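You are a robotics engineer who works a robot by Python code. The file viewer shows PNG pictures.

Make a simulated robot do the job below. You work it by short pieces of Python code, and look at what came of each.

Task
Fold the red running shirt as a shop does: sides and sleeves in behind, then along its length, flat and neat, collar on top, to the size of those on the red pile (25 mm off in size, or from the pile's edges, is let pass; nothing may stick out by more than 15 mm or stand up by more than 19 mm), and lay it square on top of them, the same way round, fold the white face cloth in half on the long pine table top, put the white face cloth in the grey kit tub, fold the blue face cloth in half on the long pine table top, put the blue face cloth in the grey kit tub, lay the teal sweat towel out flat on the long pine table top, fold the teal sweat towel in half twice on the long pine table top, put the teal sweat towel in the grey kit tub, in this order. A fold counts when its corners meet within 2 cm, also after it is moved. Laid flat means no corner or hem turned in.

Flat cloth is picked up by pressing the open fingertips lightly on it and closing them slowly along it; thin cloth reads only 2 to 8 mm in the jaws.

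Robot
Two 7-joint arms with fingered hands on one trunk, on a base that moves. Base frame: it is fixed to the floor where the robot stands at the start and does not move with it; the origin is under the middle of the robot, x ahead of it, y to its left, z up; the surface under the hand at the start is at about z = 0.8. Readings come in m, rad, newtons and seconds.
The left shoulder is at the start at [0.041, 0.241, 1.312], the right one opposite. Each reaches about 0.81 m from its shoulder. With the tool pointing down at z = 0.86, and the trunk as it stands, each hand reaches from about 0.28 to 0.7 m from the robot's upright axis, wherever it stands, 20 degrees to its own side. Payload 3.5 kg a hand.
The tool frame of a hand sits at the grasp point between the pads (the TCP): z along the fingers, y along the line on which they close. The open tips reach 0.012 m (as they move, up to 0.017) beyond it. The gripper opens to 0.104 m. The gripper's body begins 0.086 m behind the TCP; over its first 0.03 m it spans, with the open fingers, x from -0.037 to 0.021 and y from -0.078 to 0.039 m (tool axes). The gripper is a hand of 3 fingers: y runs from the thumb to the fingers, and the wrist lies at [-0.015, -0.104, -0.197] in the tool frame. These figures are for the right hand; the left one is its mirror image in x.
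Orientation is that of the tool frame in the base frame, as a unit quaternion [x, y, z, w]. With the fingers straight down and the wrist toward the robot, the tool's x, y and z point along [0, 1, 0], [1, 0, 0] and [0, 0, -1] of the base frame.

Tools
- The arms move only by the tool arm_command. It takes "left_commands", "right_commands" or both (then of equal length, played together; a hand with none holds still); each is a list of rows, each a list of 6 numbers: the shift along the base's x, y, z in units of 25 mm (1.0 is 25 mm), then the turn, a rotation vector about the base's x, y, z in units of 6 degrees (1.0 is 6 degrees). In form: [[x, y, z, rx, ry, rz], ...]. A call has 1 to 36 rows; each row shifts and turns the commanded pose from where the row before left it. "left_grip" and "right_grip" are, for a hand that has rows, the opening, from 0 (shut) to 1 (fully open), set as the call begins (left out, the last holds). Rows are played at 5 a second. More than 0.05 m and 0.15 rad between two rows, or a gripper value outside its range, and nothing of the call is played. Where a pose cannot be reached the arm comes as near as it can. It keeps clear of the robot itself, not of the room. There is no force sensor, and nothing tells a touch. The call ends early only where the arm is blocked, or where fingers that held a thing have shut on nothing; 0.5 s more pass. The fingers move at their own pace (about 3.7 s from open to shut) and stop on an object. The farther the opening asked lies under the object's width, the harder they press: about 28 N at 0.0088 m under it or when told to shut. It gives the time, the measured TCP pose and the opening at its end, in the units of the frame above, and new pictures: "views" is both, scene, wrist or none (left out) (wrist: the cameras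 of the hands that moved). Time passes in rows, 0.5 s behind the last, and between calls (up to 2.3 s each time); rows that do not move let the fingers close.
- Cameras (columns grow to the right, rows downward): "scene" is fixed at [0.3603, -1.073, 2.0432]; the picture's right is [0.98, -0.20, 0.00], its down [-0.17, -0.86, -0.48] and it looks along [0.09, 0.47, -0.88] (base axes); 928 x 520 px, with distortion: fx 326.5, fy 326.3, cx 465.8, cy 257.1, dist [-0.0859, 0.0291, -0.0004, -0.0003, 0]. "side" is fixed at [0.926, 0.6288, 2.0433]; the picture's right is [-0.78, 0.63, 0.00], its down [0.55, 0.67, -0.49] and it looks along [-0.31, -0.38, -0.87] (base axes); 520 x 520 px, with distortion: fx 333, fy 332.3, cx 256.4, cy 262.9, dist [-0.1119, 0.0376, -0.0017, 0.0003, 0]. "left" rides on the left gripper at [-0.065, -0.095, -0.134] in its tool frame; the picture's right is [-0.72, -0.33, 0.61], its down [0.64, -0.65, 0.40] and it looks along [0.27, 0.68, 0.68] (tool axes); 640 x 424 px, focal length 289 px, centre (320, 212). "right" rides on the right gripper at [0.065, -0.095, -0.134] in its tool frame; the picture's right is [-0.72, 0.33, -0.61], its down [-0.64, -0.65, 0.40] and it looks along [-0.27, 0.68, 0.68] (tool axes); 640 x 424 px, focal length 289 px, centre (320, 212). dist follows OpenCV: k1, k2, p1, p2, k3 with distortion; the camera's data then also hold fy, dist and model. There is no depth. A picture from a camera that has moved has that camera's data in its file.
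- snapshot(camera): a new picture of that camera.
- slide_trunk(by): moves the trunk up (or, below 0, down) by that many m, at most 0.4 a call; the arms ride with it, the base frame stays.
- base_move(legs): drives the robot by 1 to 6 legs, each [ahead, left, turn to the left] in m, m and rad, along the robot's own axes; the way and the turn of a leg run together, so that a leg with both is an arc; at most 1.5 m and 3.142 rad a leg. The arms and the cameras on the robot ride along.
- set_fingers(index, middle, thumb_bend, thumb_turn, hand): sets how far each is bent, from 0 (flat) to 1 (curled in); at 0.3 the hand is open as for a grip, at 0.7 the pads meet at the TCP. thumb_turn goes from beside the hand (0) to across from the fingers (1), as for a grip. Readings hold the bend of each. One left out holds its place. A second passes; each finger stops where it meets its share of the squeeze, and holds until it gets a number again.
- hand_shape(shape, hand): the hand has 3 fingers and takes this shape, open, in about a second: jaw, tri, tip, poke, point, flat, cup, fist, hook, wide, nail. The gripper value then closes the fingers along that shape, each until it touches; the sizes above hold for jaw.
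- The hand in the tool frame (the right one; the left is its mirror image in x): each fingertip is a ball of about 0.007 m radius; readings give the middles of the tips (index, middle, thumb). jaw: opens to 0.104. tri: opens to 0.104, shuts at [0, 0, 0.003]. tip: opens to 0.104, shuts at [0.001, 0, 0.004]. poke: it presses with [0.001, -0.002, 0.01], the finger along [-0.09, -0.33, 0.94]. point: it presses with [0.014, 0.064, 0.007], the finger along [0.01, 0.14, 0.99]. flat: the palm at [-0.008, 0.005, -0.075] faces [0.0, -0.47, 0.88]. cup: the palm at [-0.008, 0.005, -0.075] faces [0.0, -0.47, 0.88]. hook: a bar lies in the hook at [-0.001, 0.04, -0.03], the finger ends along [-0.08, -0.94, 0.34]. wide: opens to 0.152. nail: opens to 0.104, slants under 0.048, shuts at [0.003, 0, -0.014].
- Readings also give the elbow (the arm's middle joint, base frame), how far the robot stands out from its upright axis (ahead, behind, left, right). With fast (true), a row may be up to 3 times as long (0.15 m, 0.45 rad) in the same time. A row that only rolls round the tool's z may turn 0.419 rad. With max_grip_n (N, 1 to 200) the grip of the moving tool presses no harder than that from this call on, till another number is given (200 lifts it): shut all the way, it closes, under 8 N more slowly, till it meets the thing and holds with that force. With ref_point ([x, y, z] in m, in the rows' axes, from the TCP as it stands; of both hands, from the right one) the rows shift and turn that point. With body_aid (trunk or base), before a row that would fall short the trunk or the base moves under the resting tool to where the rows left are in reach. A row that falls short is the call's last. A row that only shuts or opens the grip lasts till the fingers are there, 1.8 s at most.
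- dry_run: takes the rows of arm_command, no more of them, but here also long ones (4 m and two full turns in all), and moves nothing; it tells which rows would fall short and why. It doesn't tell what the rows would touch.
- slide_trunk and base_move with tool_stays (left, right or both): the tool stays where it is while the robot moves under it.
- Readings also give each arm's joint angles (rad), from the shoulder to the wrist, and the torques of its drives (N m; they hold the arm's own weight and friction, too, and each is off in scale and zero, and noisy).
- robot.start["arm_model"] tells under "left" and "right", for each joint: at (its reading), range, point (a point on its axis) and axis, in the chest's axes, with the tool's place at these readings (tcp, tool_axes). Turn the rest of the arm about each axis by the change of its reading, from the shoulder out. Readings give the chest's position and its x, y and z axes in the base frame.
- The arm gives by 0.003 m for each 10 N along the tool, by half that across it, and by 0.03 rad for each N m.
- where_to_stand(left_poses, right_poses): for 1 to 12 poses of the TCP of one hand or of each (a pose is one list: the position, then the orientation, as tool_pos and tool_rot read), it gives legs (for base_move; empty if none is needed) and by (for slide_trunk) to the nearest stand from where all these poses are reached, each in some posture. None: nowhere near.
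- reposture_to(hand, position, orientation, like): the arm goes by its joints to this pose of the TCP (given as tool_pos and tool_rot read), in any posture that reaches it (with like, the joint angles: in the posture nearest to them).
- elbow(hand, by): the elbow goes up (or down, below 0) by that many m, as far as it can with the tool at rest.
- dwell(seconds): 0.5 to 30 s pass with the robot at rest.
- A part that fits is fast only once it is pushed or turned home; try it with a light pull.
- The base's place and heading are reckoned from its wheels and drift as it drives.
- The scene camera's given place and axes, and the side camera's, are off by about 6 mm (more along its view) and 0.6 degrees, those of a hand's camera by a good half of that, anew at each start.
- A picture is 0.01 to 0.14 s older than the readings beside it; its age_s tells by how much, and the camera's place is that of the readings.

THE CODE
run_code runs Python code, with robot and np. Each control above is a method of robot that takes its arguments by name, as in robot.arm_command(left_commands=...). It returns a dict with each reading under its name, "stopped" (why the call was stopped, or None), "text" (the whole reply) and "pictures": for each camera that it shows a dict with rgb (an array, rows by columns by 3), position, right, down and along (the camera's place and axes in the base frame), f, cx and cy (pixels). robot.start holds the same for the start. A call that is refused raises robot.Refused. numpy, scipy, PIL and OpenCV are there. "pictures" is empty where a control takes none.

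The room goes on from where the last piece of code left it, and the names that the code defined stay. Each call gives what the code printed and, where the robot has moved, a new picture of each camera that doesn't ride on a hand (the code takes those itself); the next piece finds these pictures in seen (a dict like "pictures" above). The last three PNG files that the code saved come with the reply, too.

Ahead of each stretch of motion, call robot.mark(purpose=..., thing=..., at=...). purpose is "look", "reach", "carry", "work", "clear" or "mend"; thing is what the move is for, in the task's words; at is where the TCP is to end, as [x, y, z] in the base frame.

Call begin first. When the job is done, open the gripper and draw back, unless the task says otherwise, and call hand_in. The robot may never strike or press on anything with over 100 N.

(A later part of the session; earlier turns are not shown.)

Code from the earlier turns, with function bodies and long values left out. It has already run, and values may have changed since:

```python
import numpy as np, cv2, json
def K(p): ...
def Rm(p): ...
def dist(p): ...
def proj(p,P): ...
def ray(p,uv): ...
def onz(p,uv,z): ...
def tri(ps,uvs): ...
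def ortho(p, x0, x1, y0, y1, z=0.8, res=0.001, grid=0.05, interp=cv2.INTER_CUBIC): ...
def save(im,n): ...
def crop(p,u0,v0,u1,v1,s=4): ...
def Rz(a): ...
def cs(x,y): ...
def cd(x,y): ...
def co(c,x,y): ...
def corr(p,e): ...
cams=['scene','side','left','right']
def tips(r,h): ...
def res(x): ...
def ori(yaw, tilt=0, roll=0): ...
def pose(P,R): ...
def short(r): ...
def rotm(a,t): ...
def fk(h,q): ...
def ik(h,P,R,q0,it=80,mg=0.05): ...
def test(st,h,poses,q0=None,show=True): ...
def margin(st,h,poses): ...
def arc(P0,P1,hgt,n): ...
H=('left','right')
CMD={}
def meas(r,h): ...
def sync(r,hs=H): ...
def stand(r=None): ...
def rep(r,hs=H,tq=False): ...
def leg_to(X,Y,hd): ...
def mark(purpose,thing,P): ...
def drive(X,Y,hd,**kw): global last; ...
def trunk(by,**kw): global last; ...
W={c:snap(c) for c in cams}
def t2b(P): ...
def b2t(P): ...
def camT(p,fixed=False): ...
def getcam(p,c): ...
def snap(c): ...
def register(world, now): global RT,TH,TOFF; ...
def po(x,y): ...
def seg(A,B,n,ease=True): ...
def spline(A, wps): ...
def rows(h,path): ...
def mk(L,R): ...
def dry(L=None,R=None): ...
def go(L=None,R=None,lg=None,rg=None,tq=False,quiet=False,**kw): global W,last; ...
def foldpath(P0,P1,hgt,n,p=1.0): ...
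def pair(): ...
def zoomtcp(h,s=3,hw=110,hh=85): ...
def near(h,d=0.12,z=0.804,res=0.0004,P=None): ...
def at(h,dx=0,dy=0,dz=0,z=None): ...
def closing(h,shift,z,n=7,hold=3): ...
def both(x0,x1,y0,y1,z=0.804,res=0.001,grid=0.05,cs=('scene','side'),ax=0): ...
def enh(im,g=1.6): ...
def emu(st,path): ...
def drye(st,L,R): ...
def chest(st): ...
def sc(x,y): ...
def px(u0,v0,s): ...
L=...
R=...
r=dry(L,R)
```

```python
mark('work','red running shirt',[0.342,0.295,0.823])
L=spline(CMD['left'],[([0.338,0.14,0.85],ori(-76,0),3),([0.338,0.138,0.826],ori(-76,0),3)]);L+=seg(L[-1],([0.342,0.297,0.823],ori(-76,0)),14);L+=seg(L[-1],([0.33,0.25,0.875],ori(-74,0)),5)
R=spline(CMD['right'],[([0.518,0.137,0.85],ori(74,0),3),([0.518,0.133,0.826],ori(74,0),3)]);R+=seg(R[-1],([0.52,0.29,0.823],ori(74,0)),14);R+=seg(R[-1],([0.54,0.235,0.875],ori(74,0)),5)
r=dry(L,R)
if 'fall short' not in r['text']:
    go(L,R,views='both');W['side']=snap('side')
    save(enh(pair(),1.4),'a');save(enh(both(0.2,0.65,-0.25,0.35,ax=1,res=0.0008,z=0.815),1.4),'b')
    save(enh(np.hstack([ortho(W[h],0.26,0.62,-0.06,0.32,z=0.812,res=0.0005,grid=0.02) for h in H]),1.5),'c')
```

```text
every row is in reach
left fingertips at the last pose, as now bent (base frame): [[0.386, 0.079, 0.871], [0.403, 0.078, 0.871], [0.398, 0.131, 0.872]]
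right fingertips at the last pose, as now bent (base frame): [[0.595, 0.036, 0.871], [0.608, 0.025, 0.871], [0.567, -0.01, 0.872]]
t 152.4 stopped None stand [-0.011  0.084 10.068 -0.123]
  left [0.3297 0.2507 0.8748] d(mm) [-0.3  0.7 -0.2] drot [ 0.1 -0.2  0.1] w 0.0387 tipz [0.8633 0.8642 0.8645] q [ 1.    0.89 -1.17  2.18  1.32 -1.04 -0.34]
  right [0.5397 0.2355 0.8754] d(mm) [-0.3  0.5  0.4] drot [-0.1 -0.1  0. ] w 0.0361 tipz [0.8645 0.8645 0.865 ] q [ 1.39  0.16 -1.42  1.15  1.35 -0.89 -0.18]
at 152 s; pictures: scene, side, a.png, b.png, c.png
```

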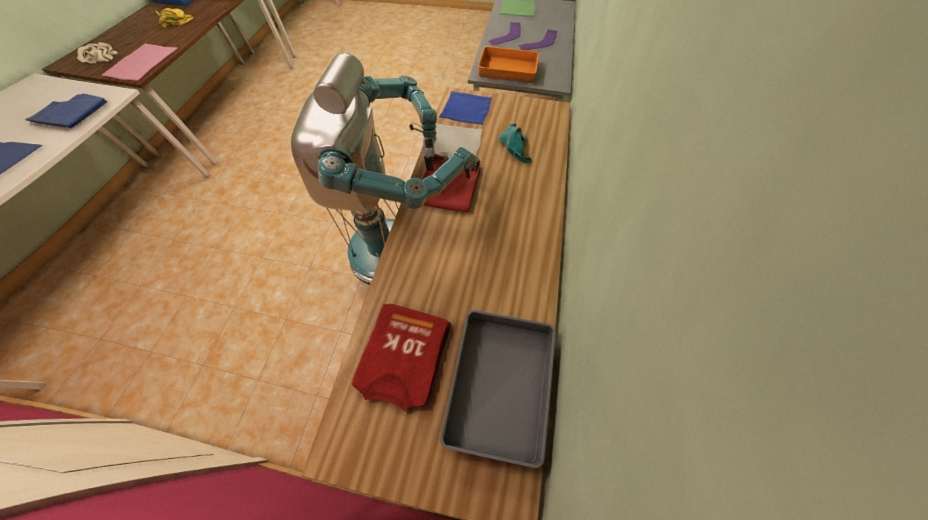

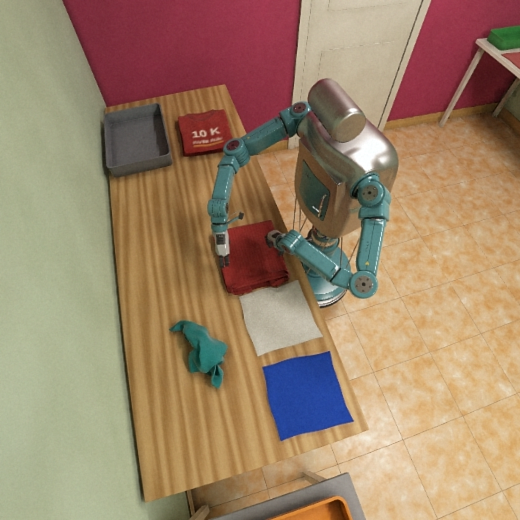

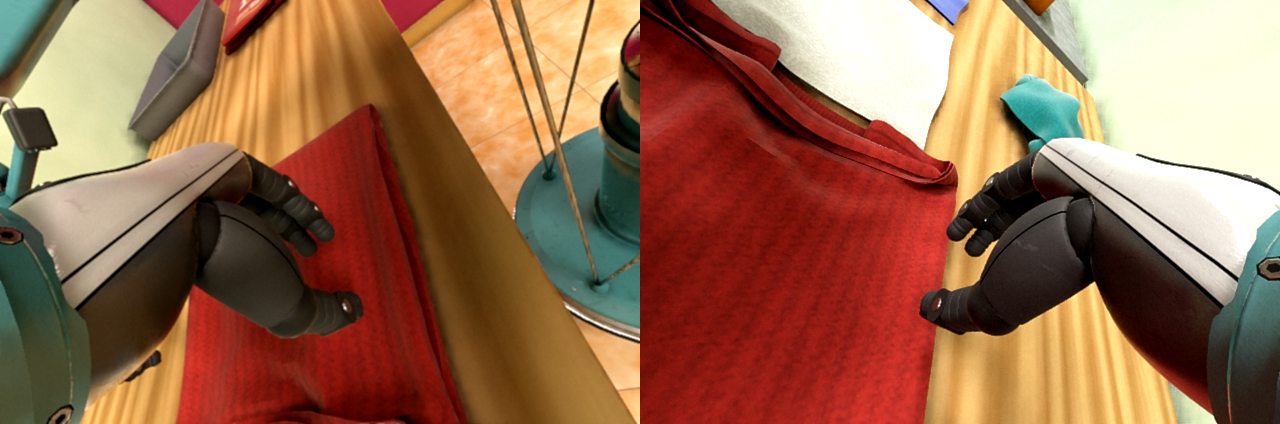

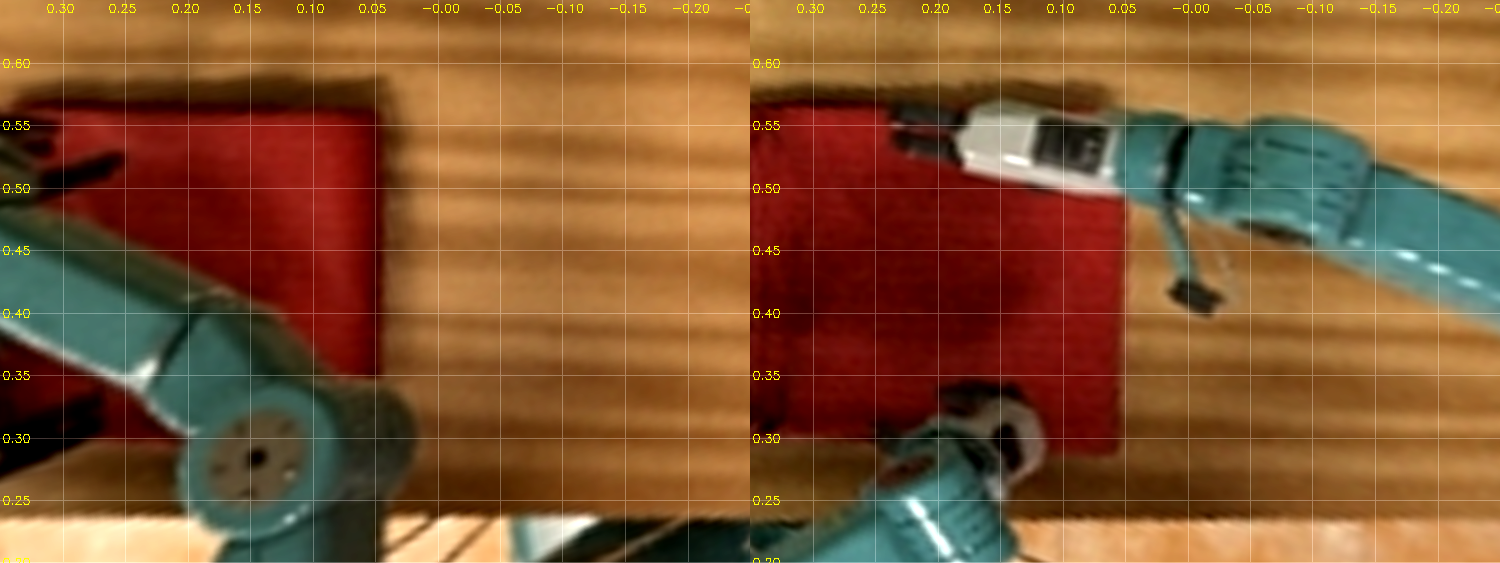

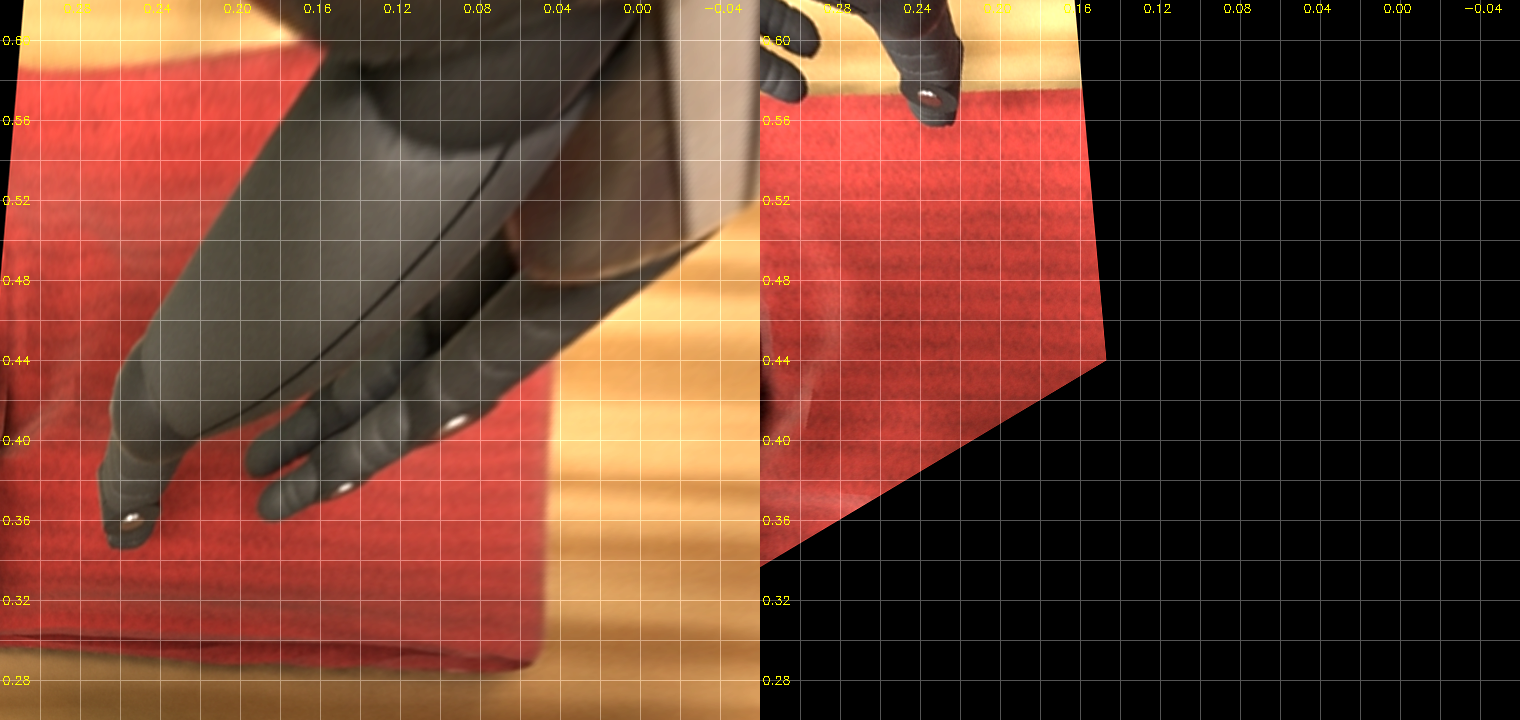

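```python
save(enh(crop(W['right'],0,0,340,250,4),1.4),'a')
save(enh(np.hstack([ortho(W[h],0.22,0.62,0.2,0.7,z=0.812,res=0.0007,grid=0.05) for h in('right','side')]),1.3),'b')
save(enh(crop(W['side'],210,215,330,360,7),1.3),'c')
```

```text
at 152 s; pictures: a.png, b.png, c.png
```

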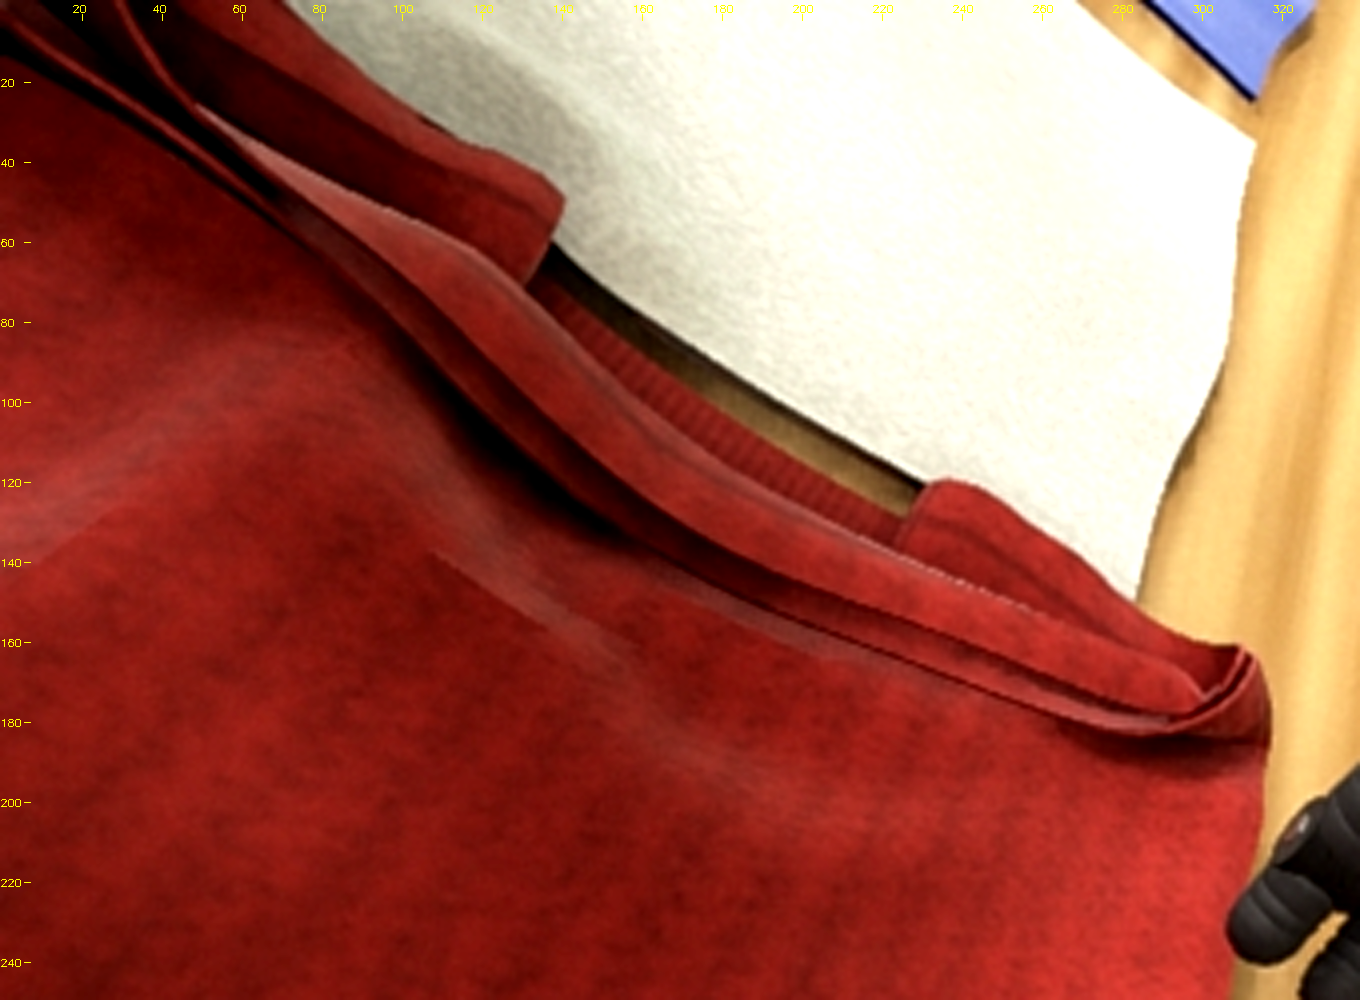

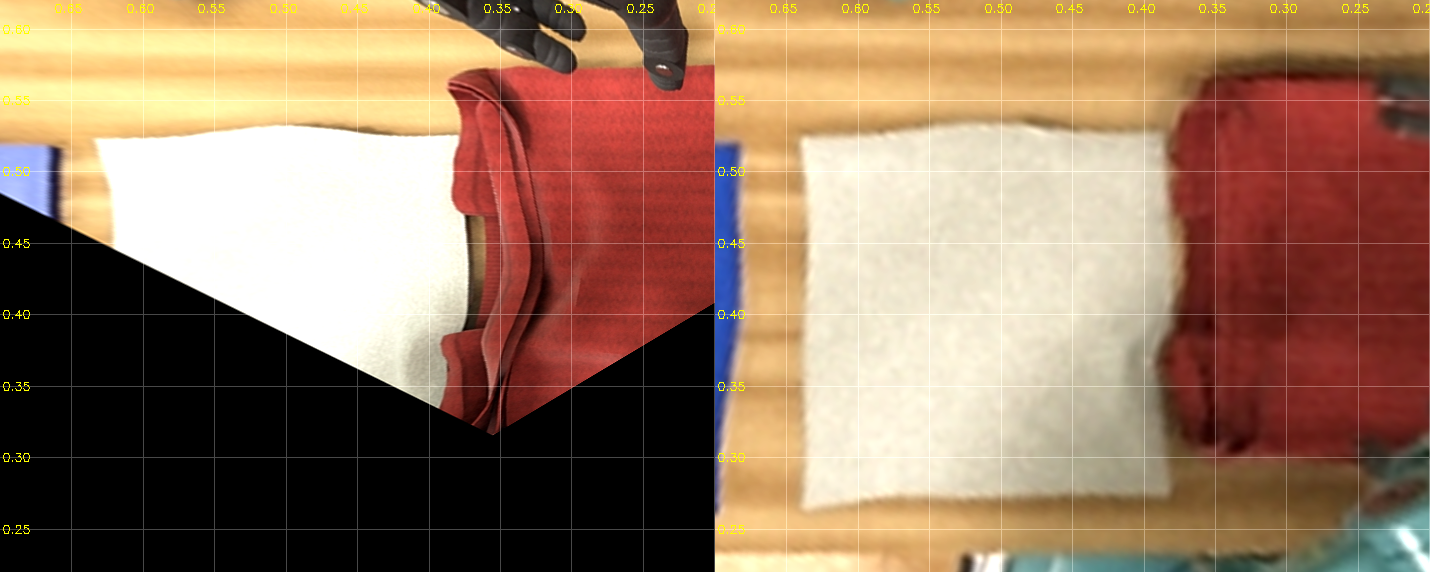

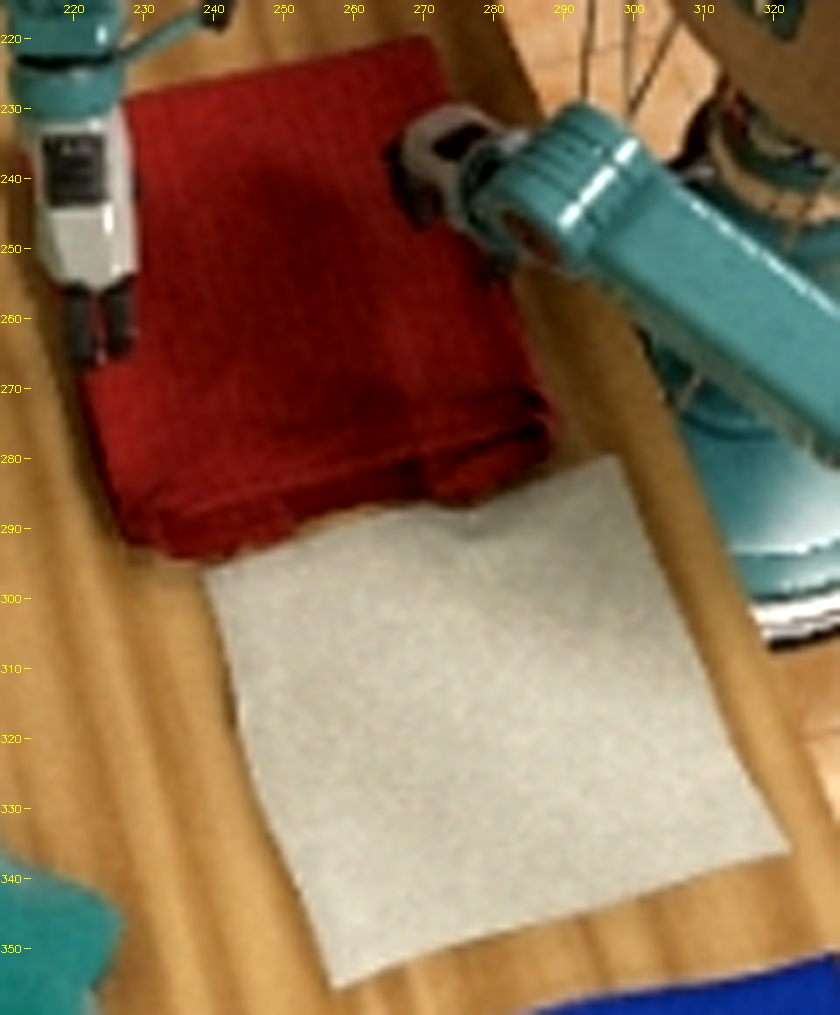

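```python
mark('mend','red running shirt',[0.43,0.12,0.8175])
R=spline(CMD['right'],[([0.46,0.13,0.865],ori(76,2),6),([0.432,0.12,0.845],ori(80,3),3),([0.432,0.12,0.8175],ori(80,3),4)])
L=spline(CMD['left'],[([0.37,0.31,0.88],ori(-45),6),([0.438,0.298,0.85],ori(-8,0),7),([0.438,0.298,0.824],ori(-8,0),4)])
r=dry(L,R+[R[-1]]*4+[([0.432,0.01,0.8175],ori(80,3))])
if 'fall short' not in r['text']:
    go(L,R,lg=0.9,views='both',tq=True)
    save(enh(pair(),1.4),'a')
```

```text
every row is in reach
left fingertips at the last pose, as now bent (base frame): [[0.532, 0.09, 0.82], [0.541, 0.105, 0.82], [0.49, 0.122, 0.821]]
right fingertips at the last pose, as now bent (base frame): [[0.407, -0.131, 0.815], [0.421, -0.141, 0.815], [0.384, -0.179, 0.813]]
t 156.3 stopped None stand [-0.011  0.084 10.068 -0.122]
  left [0.4376 0.298  0.8238] d(mm) [-0.4  0.  -0.2] drot [-0.2  0.1 -0.1] w 0.0944 tipz [0.8125 0.8125 0.8137] q [ 0.81  0.71 -1.07  2.01  0.47 -1.23  0.82]
    tq [13.43, 1.47, 5.77, 3.76, -0.45, 0.39, 0.15] tips [[-0.0064, 0.0537, 0.0042], [0.0111, 0.053, 0.0042], [-0.0004, -0.0556, 0.0032]] bend [0.33, 0.34, 0.34, 0.98]
  right [0.4314 0.1207 0.8189] d(mm) [-0.6  0.7  1.4] drot [-0.  -0.1 -0. ] w 0.0382 tipz [0.8084 0.8094 0.8083] q [ 1.18  0.64 -1.5   1.83  1.11 -0.74 -0.02]
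    tq [8.99, 0.96, 3.87, 2.15, 0.17, 0.45, 0.02] tips [[0.0057, 0.0244, 0.0048], [-0.0109, 0.0261, 0.0039], [0.0002, -0.0274, 0.0022]] bend [0.56, 0.56, 0.53, 1.0]
at 156 s; pictures: scene, side, a.png
```

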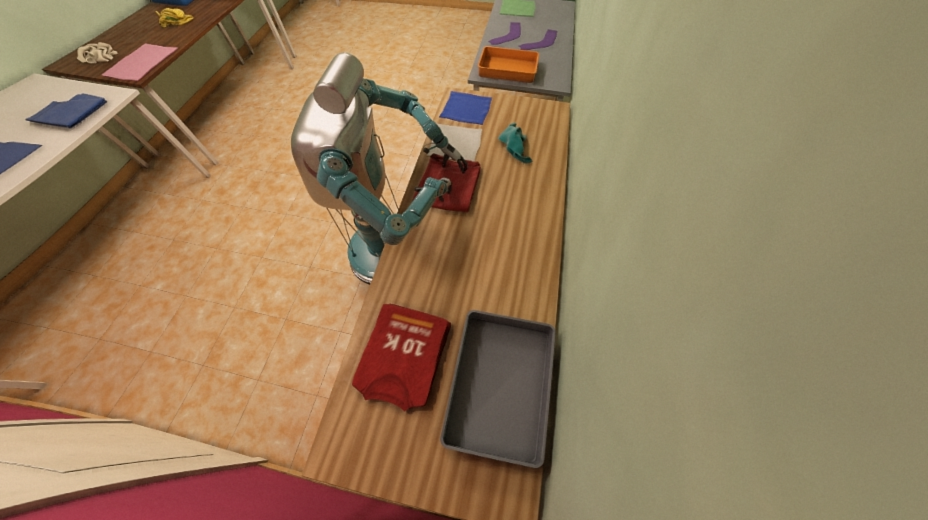

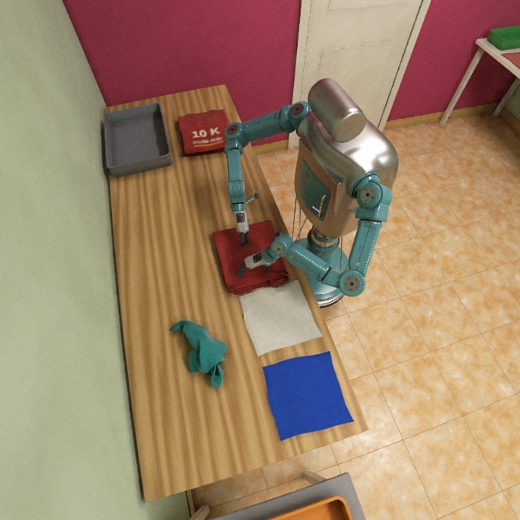

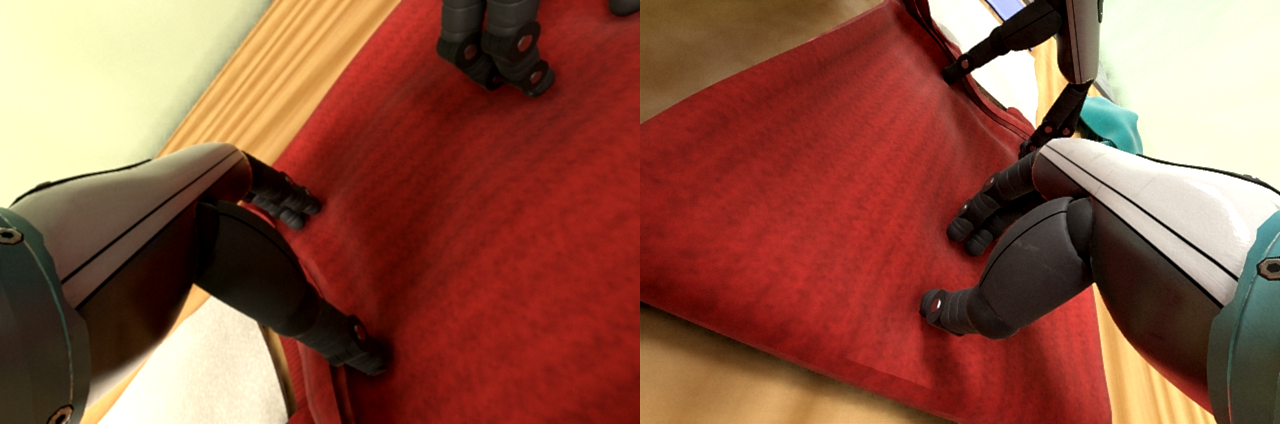

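```python
mark('mend','red running shirt',[0.432,0.07,0.8172])
go(None,seg(CMD['right'],at('right',dy=-0.05,dz=-0.0003),6),views='both',tq=True);W['side']=snap('side');W['left']=snap('left')
save(enh(pair(),1.4),'a');save(enh(both(0.2,0.65,-0.12,0.48,ax=1,res=0.0008,z=0.815),1.4),'b')
```

```text
t 158.0 stopped None stand [-0.011  0.084 10.068 -0.122]
  right [0.431  0.0718 0.8185] d(mm) [-1.   1.8  1.3] drot [ 0.1 -0.1 -0. ] w 0.0369 tipz [0.8087 0.809  0.8074] q [ 1.17  0.8  -1.5   1.91  1.19 -0.7  -0.13]
    tq [9.02, 2.48, 3.5, 1.58, 0.02, -0.16, -0.07] tips [[0.0043, 0.0252, 0.0042], [-0.0104, 0.026, 0.0039], [0.0, -0.0266, 0.0027]] bend [0.56, 0.56, 0.55, 1.0]
at 158 s; pictures: scene, side, a.png, b.png
```

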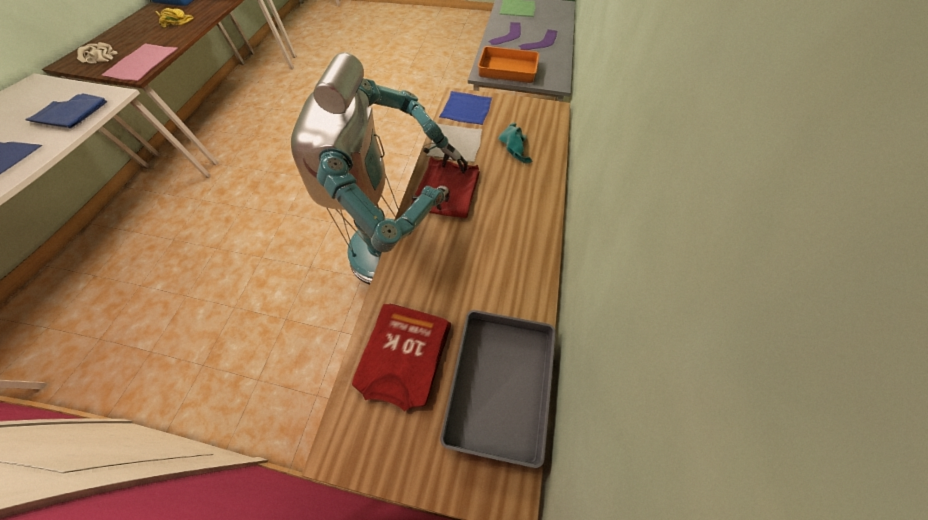

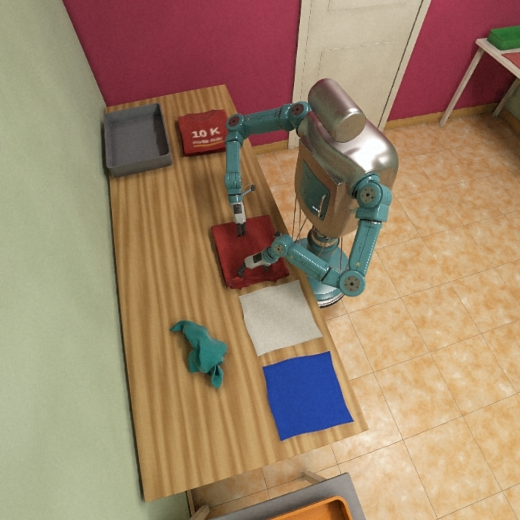

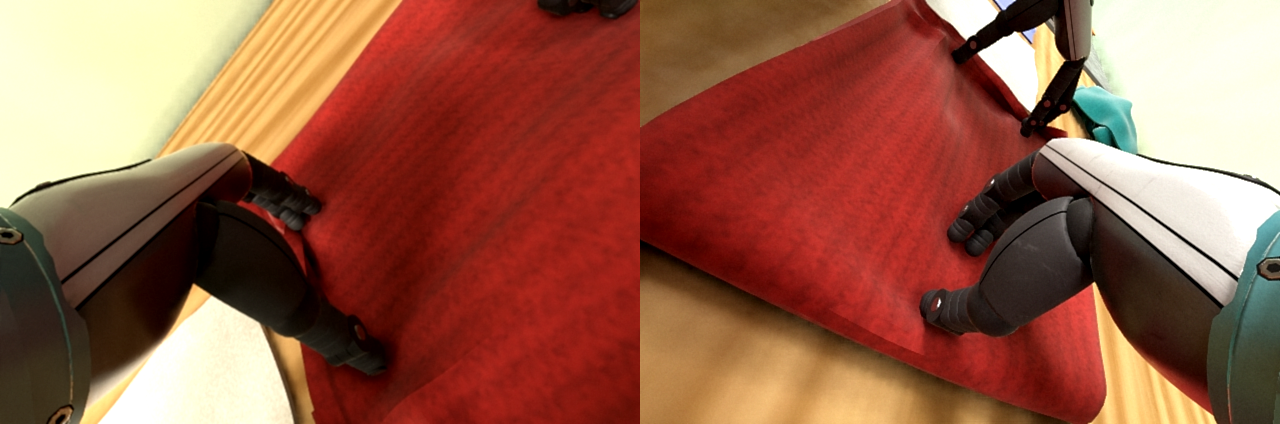

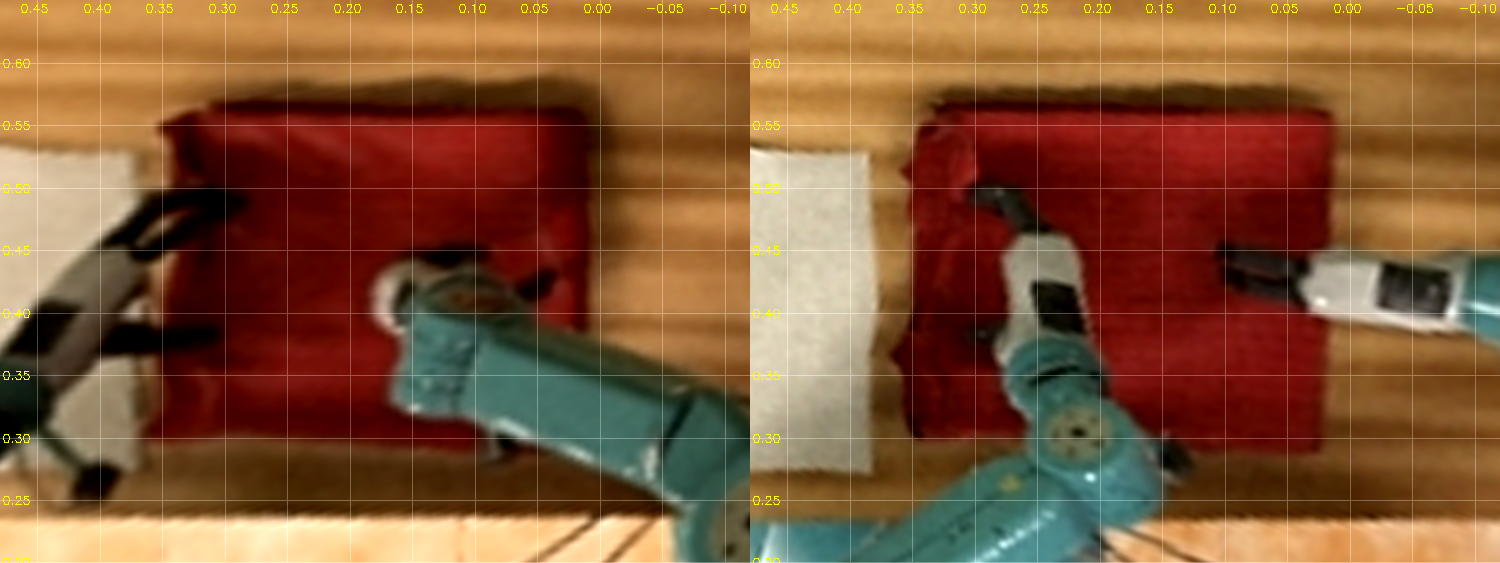

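```python
mark('mend','red running shirt',[0.432,-0.02,0.8172])
go(None,seg(CMD['right'],at('right',dy=-0.095),10),views='both',tq=True);W['side']=snap('side');W['left']=snap('left')
save(enh(pair(),1.4),'a');save(enh(both(0.2,0.65,-0.2,0.4,ax=1,res=0.0008,z=0.815),1.4),'b')
```

```text
t 161.0 stopped None stand [-0.011  0.084 10.068 -0.123]
  right [ 0.431  -0.0239  0.8177] d(mm) [-1.   1.1  0.5] drot [-0.1  0.  -0. ] w 0.0312 tipz [0.809  0.8083 0.808 ] q [ 1.16  1.07 -1.51  1.96  1.46 -0.63 -0.47]
    tq [8.28, 3.34, 3.93, 1.3, -0.07, 0.04, 0.0] tips [[0.006, 0.0222, 0.0028], [-0.0103, 0.0229, 0.0036], [-0.0003, -0.0201, 0.0017]] bend [0.59, 0.58, 0.59, 1.0]
at 161 s; pictures: scene, side, a.png, b.png
```

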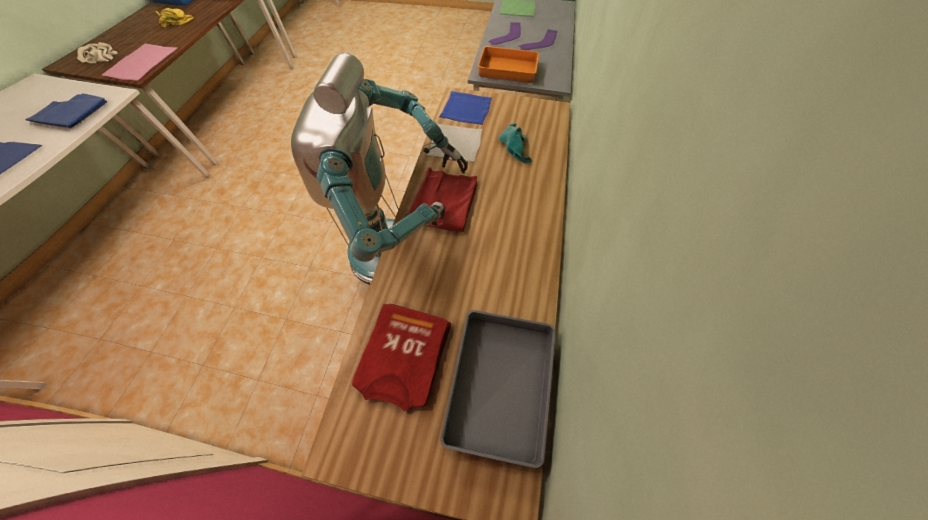

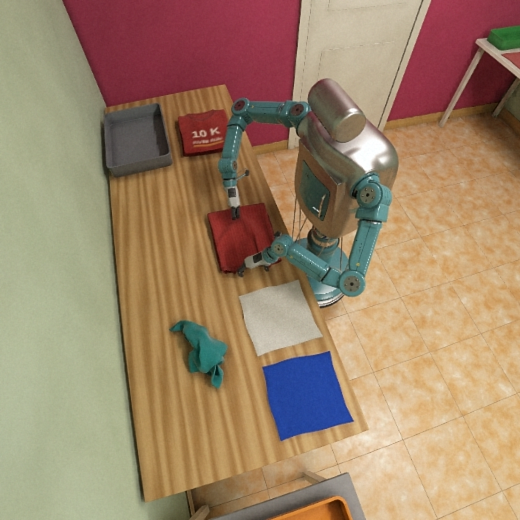

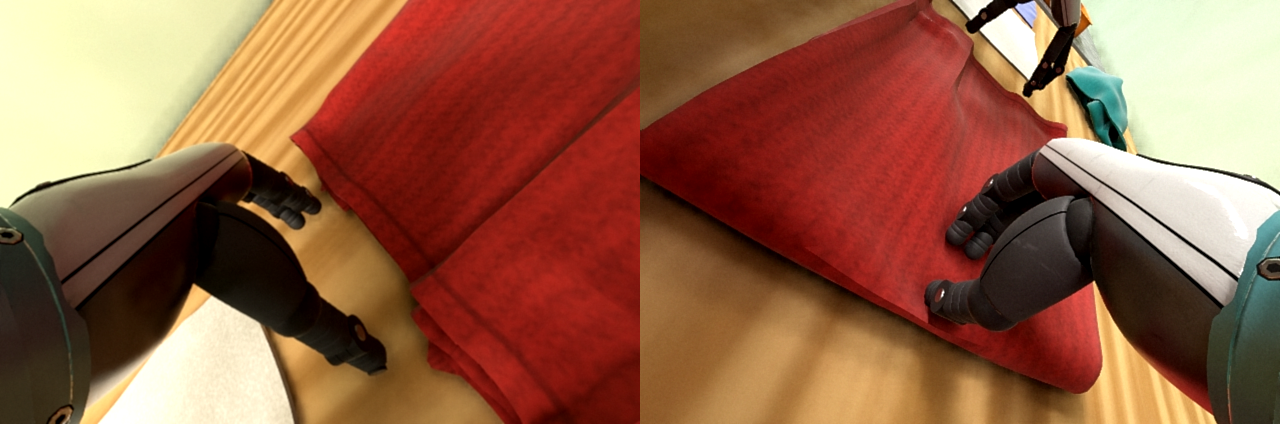

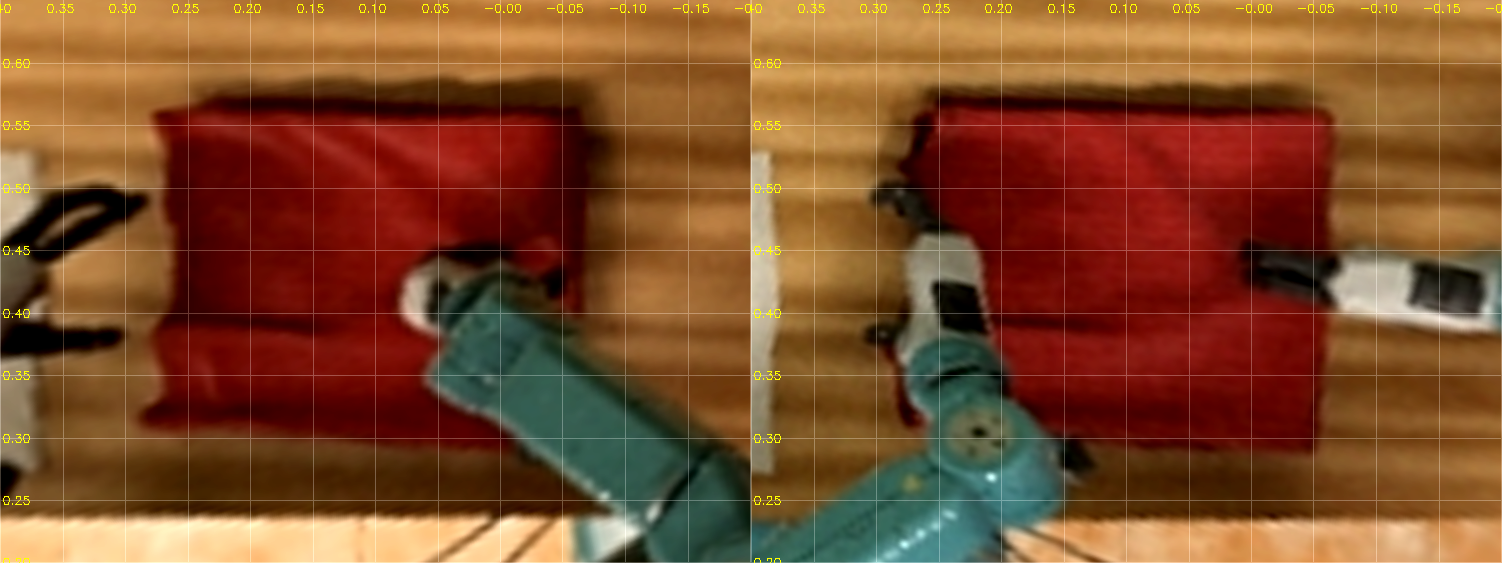

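```python
mark('reach','red running shirt',[0.33,0.26,0.868])
L=spline(CMD['left'],[([0.425,0.305,0.86],ori(-20),4),([0.332,0.262,0.868],ori(-74),9)])
R=spline(CMD['right'],[([0.436,-0.02,0.86],ori(80,2),4),([0.543,0.24,0.868],ori(74),10)])
r=dry(L,R)
if 'fall short' not in r['text']:
    go(L,R,lg=0.42,rg=0.42,views='both');W['side']=snap('side')
    save(enh(np.hstack([zoomtcp('left',hw=120,hh=110),zoomtcp('right',hw=120,hh=110)]),1.5),'a');save(enh(both(0.2,0.65,-0.2,0.4,ax=1,res=0.0008,z=0.815),1.4),'b')
    save(enh(np.hstack([ortho(W[h],0.26,0.62,-0.04,0.34,z=0.812,res=0.0005,grid=0.02) for h in H]),1.5),'c')
```

```text
every row is in reach
left fingertips at the last pose, as now bent (base frame): [[0.39, 0.062, 0.864], [0.407, 0.061, 0.864], [0.407, 0.17, 0.865]]
right fingertips at the last pose, as now bent (base frame): [[0.596, 0.036, 0.865], [0.61, 0.026, 0.864], [0.575, -0.001, 0.865]]
t 164.3 stopped None stand [-0.011  0.084 10.068 -0.123]
  left [0.3315 0.2625 0.8683] d(mm) [-0.5  0.5  0.3] drot [ 0.1  0.  -0. ] w 0.0424 tipz [0.8577 0.8568 0.8581] q [ 1.    0.92 -1.18  2.15  1.35 -1.02 -0.39]
  right [0.5417 0.2403 0.8685] d(mm) [-1.3  0.3  0.5] drot [-0.   0.1  0.2] w 0.0432 tipz [0.8582 0.8571 0.8588] q [ 1.4   0.13 -1.46  1.1   1.39 -0.86 -0.21]
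at 164 s; pictures: scene, side, a.png, b.png, c.png
```

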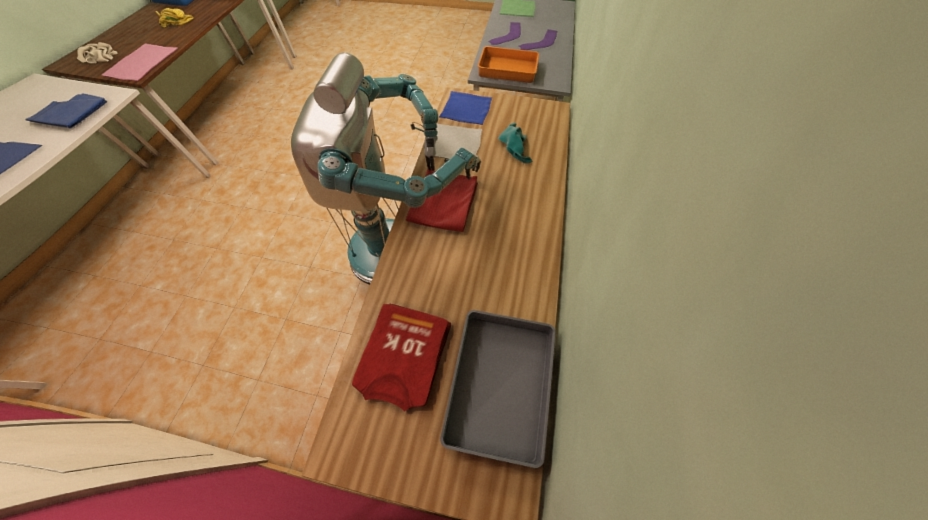

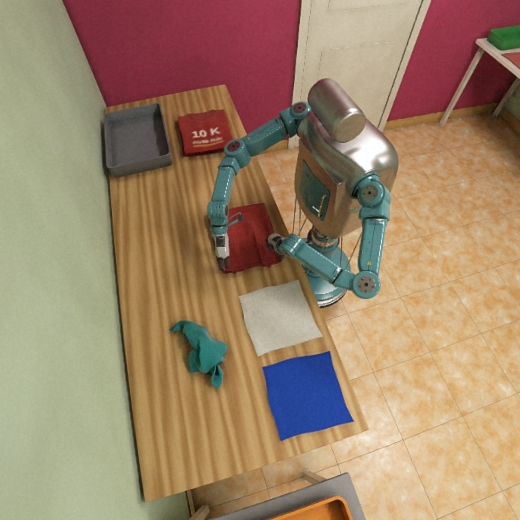

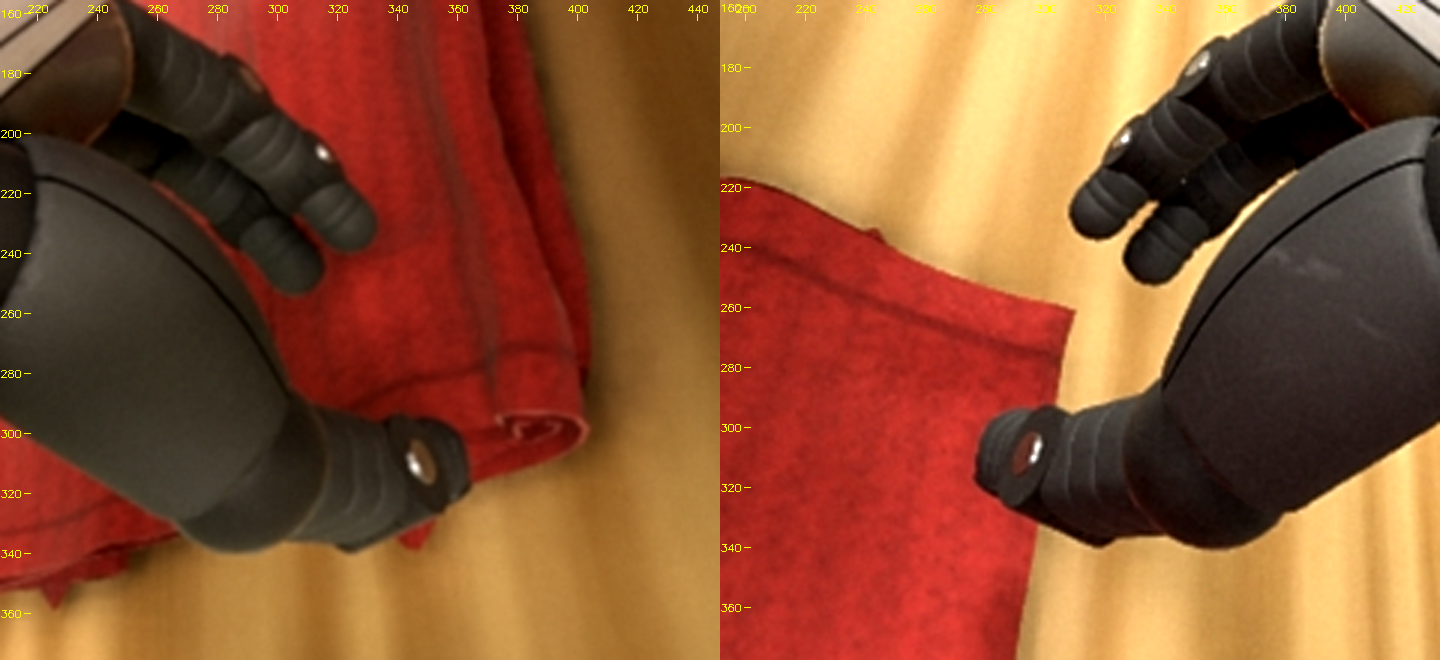

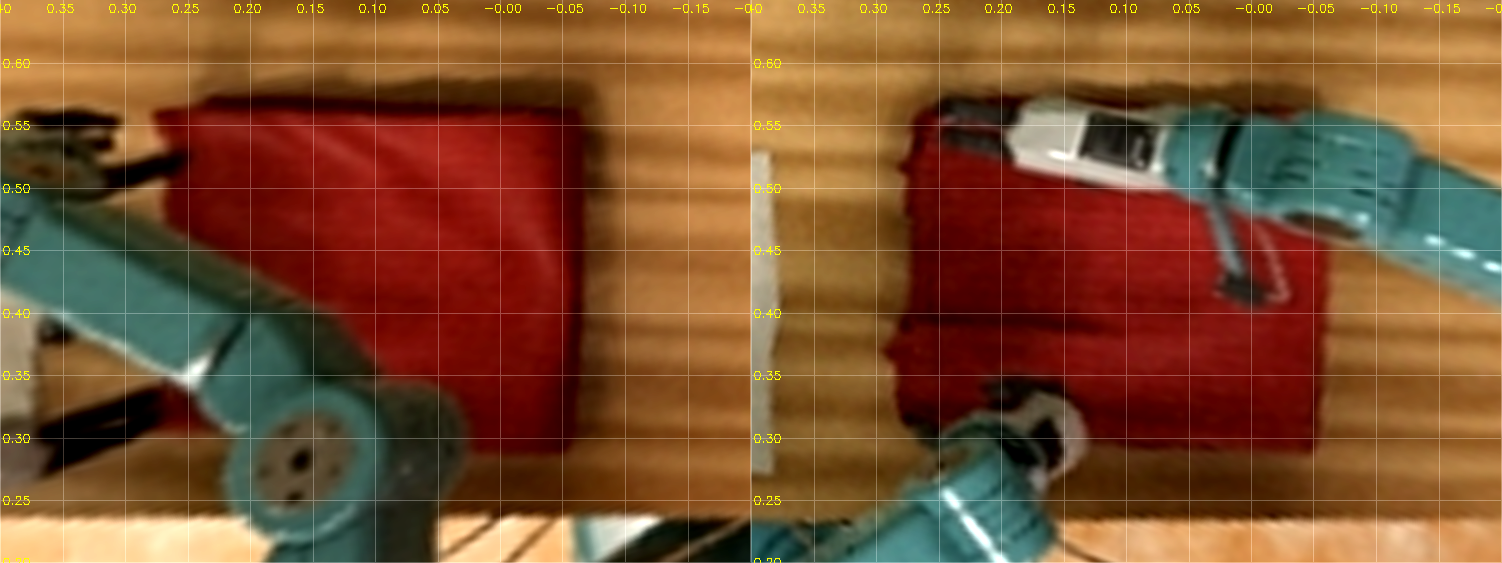

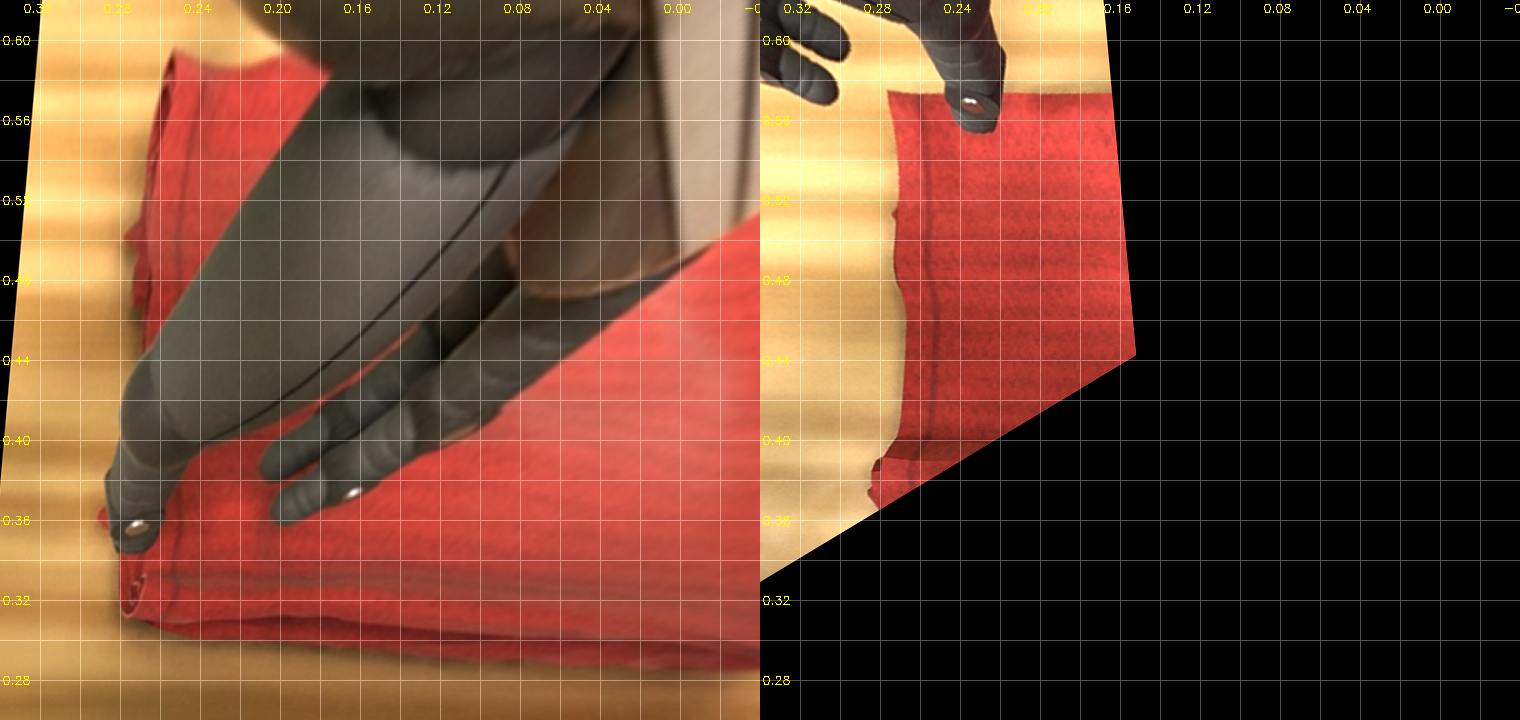

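```python
mark('reach','red running shirt',[0.35,0.239,0.82])
L=spline(CMD['left'],[([0.349,0.241,0.845],ori(-80,3),4),([0.350,0.239,0.8195],ori(-80,3),4)])
R=spline(CMD['right'],[([0.523,0.2245,0.845],ori(80,-1),4),([0.522,0.2235,0.8195],ori(80,-1),4)])
r=dry(L,R)
if 'fall short' not in r['text']:
    go(L,R,lg=0.52,rg=0.52,tq=True,views='wrist')
    z0=np.hstack([zoomtcp('left'),zoomtcp('right')]);save(enh(z0,1.5),'a')
```

```text
every row is in reach
left fingertips at the last pose, as now bent (base frame): [[0.398, 0.061, 0.817], [0.414, 0.056, 0.817], [0.416, 0.116, 0.815]]
right fingertips at the last pose, as now bent (base frame): [[0.572, 0.036, 0.815], [0.586, 0.027, 0.815], [0.546, -0.018, 0.817]]
t 166.4 stopped None stand [-0.011  0.084 10.068 -0.122]
  left [0.3499 0.2398 0.82  ] d(mm) [-0.1  0.8  0.5] drot [ 0.1  0.1 -0. ] w 0.0523 tipz [0.8118 0.8104 0.8083] q [ 0.95  0.8  -1.24  1.95  1.4  -0.94 -0.63]
    tq [12.24, 1.79, 5.63, 3.1, 0.27, 0.35, 0.16] tips [[-0.0052, 0.0341, 0.0029], [0.0113, 0.034, 0.0043], [0.0005, -0.0352, 0.0029]] bend [0.49, 0.49, 0.52, 1.0]
  right [0.5207 0.2241 0.82  ] d(mm) [-1.3  0.6  0.5] drot [ 0.1 -0.2 -0. ] w 0.0528 tipz [0.8079 0.8084 0.8104] q [ 1.3   0.17 -1.47  1.12  1.4  -0.82 -0.35]
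    tq [12.84, -0.44, 3.96, 2.01, 0.18, 0.33, 0.01] tips [[0.0058, 0.0338, 0.0045], [-0.0102, 0.0339, 0.0041], [-0.0012, -0.0348, 0.0032]] bend [0.49, 0.49, 0.5, 1.0]
at 166 s; pictures: scene, side, a.png
```

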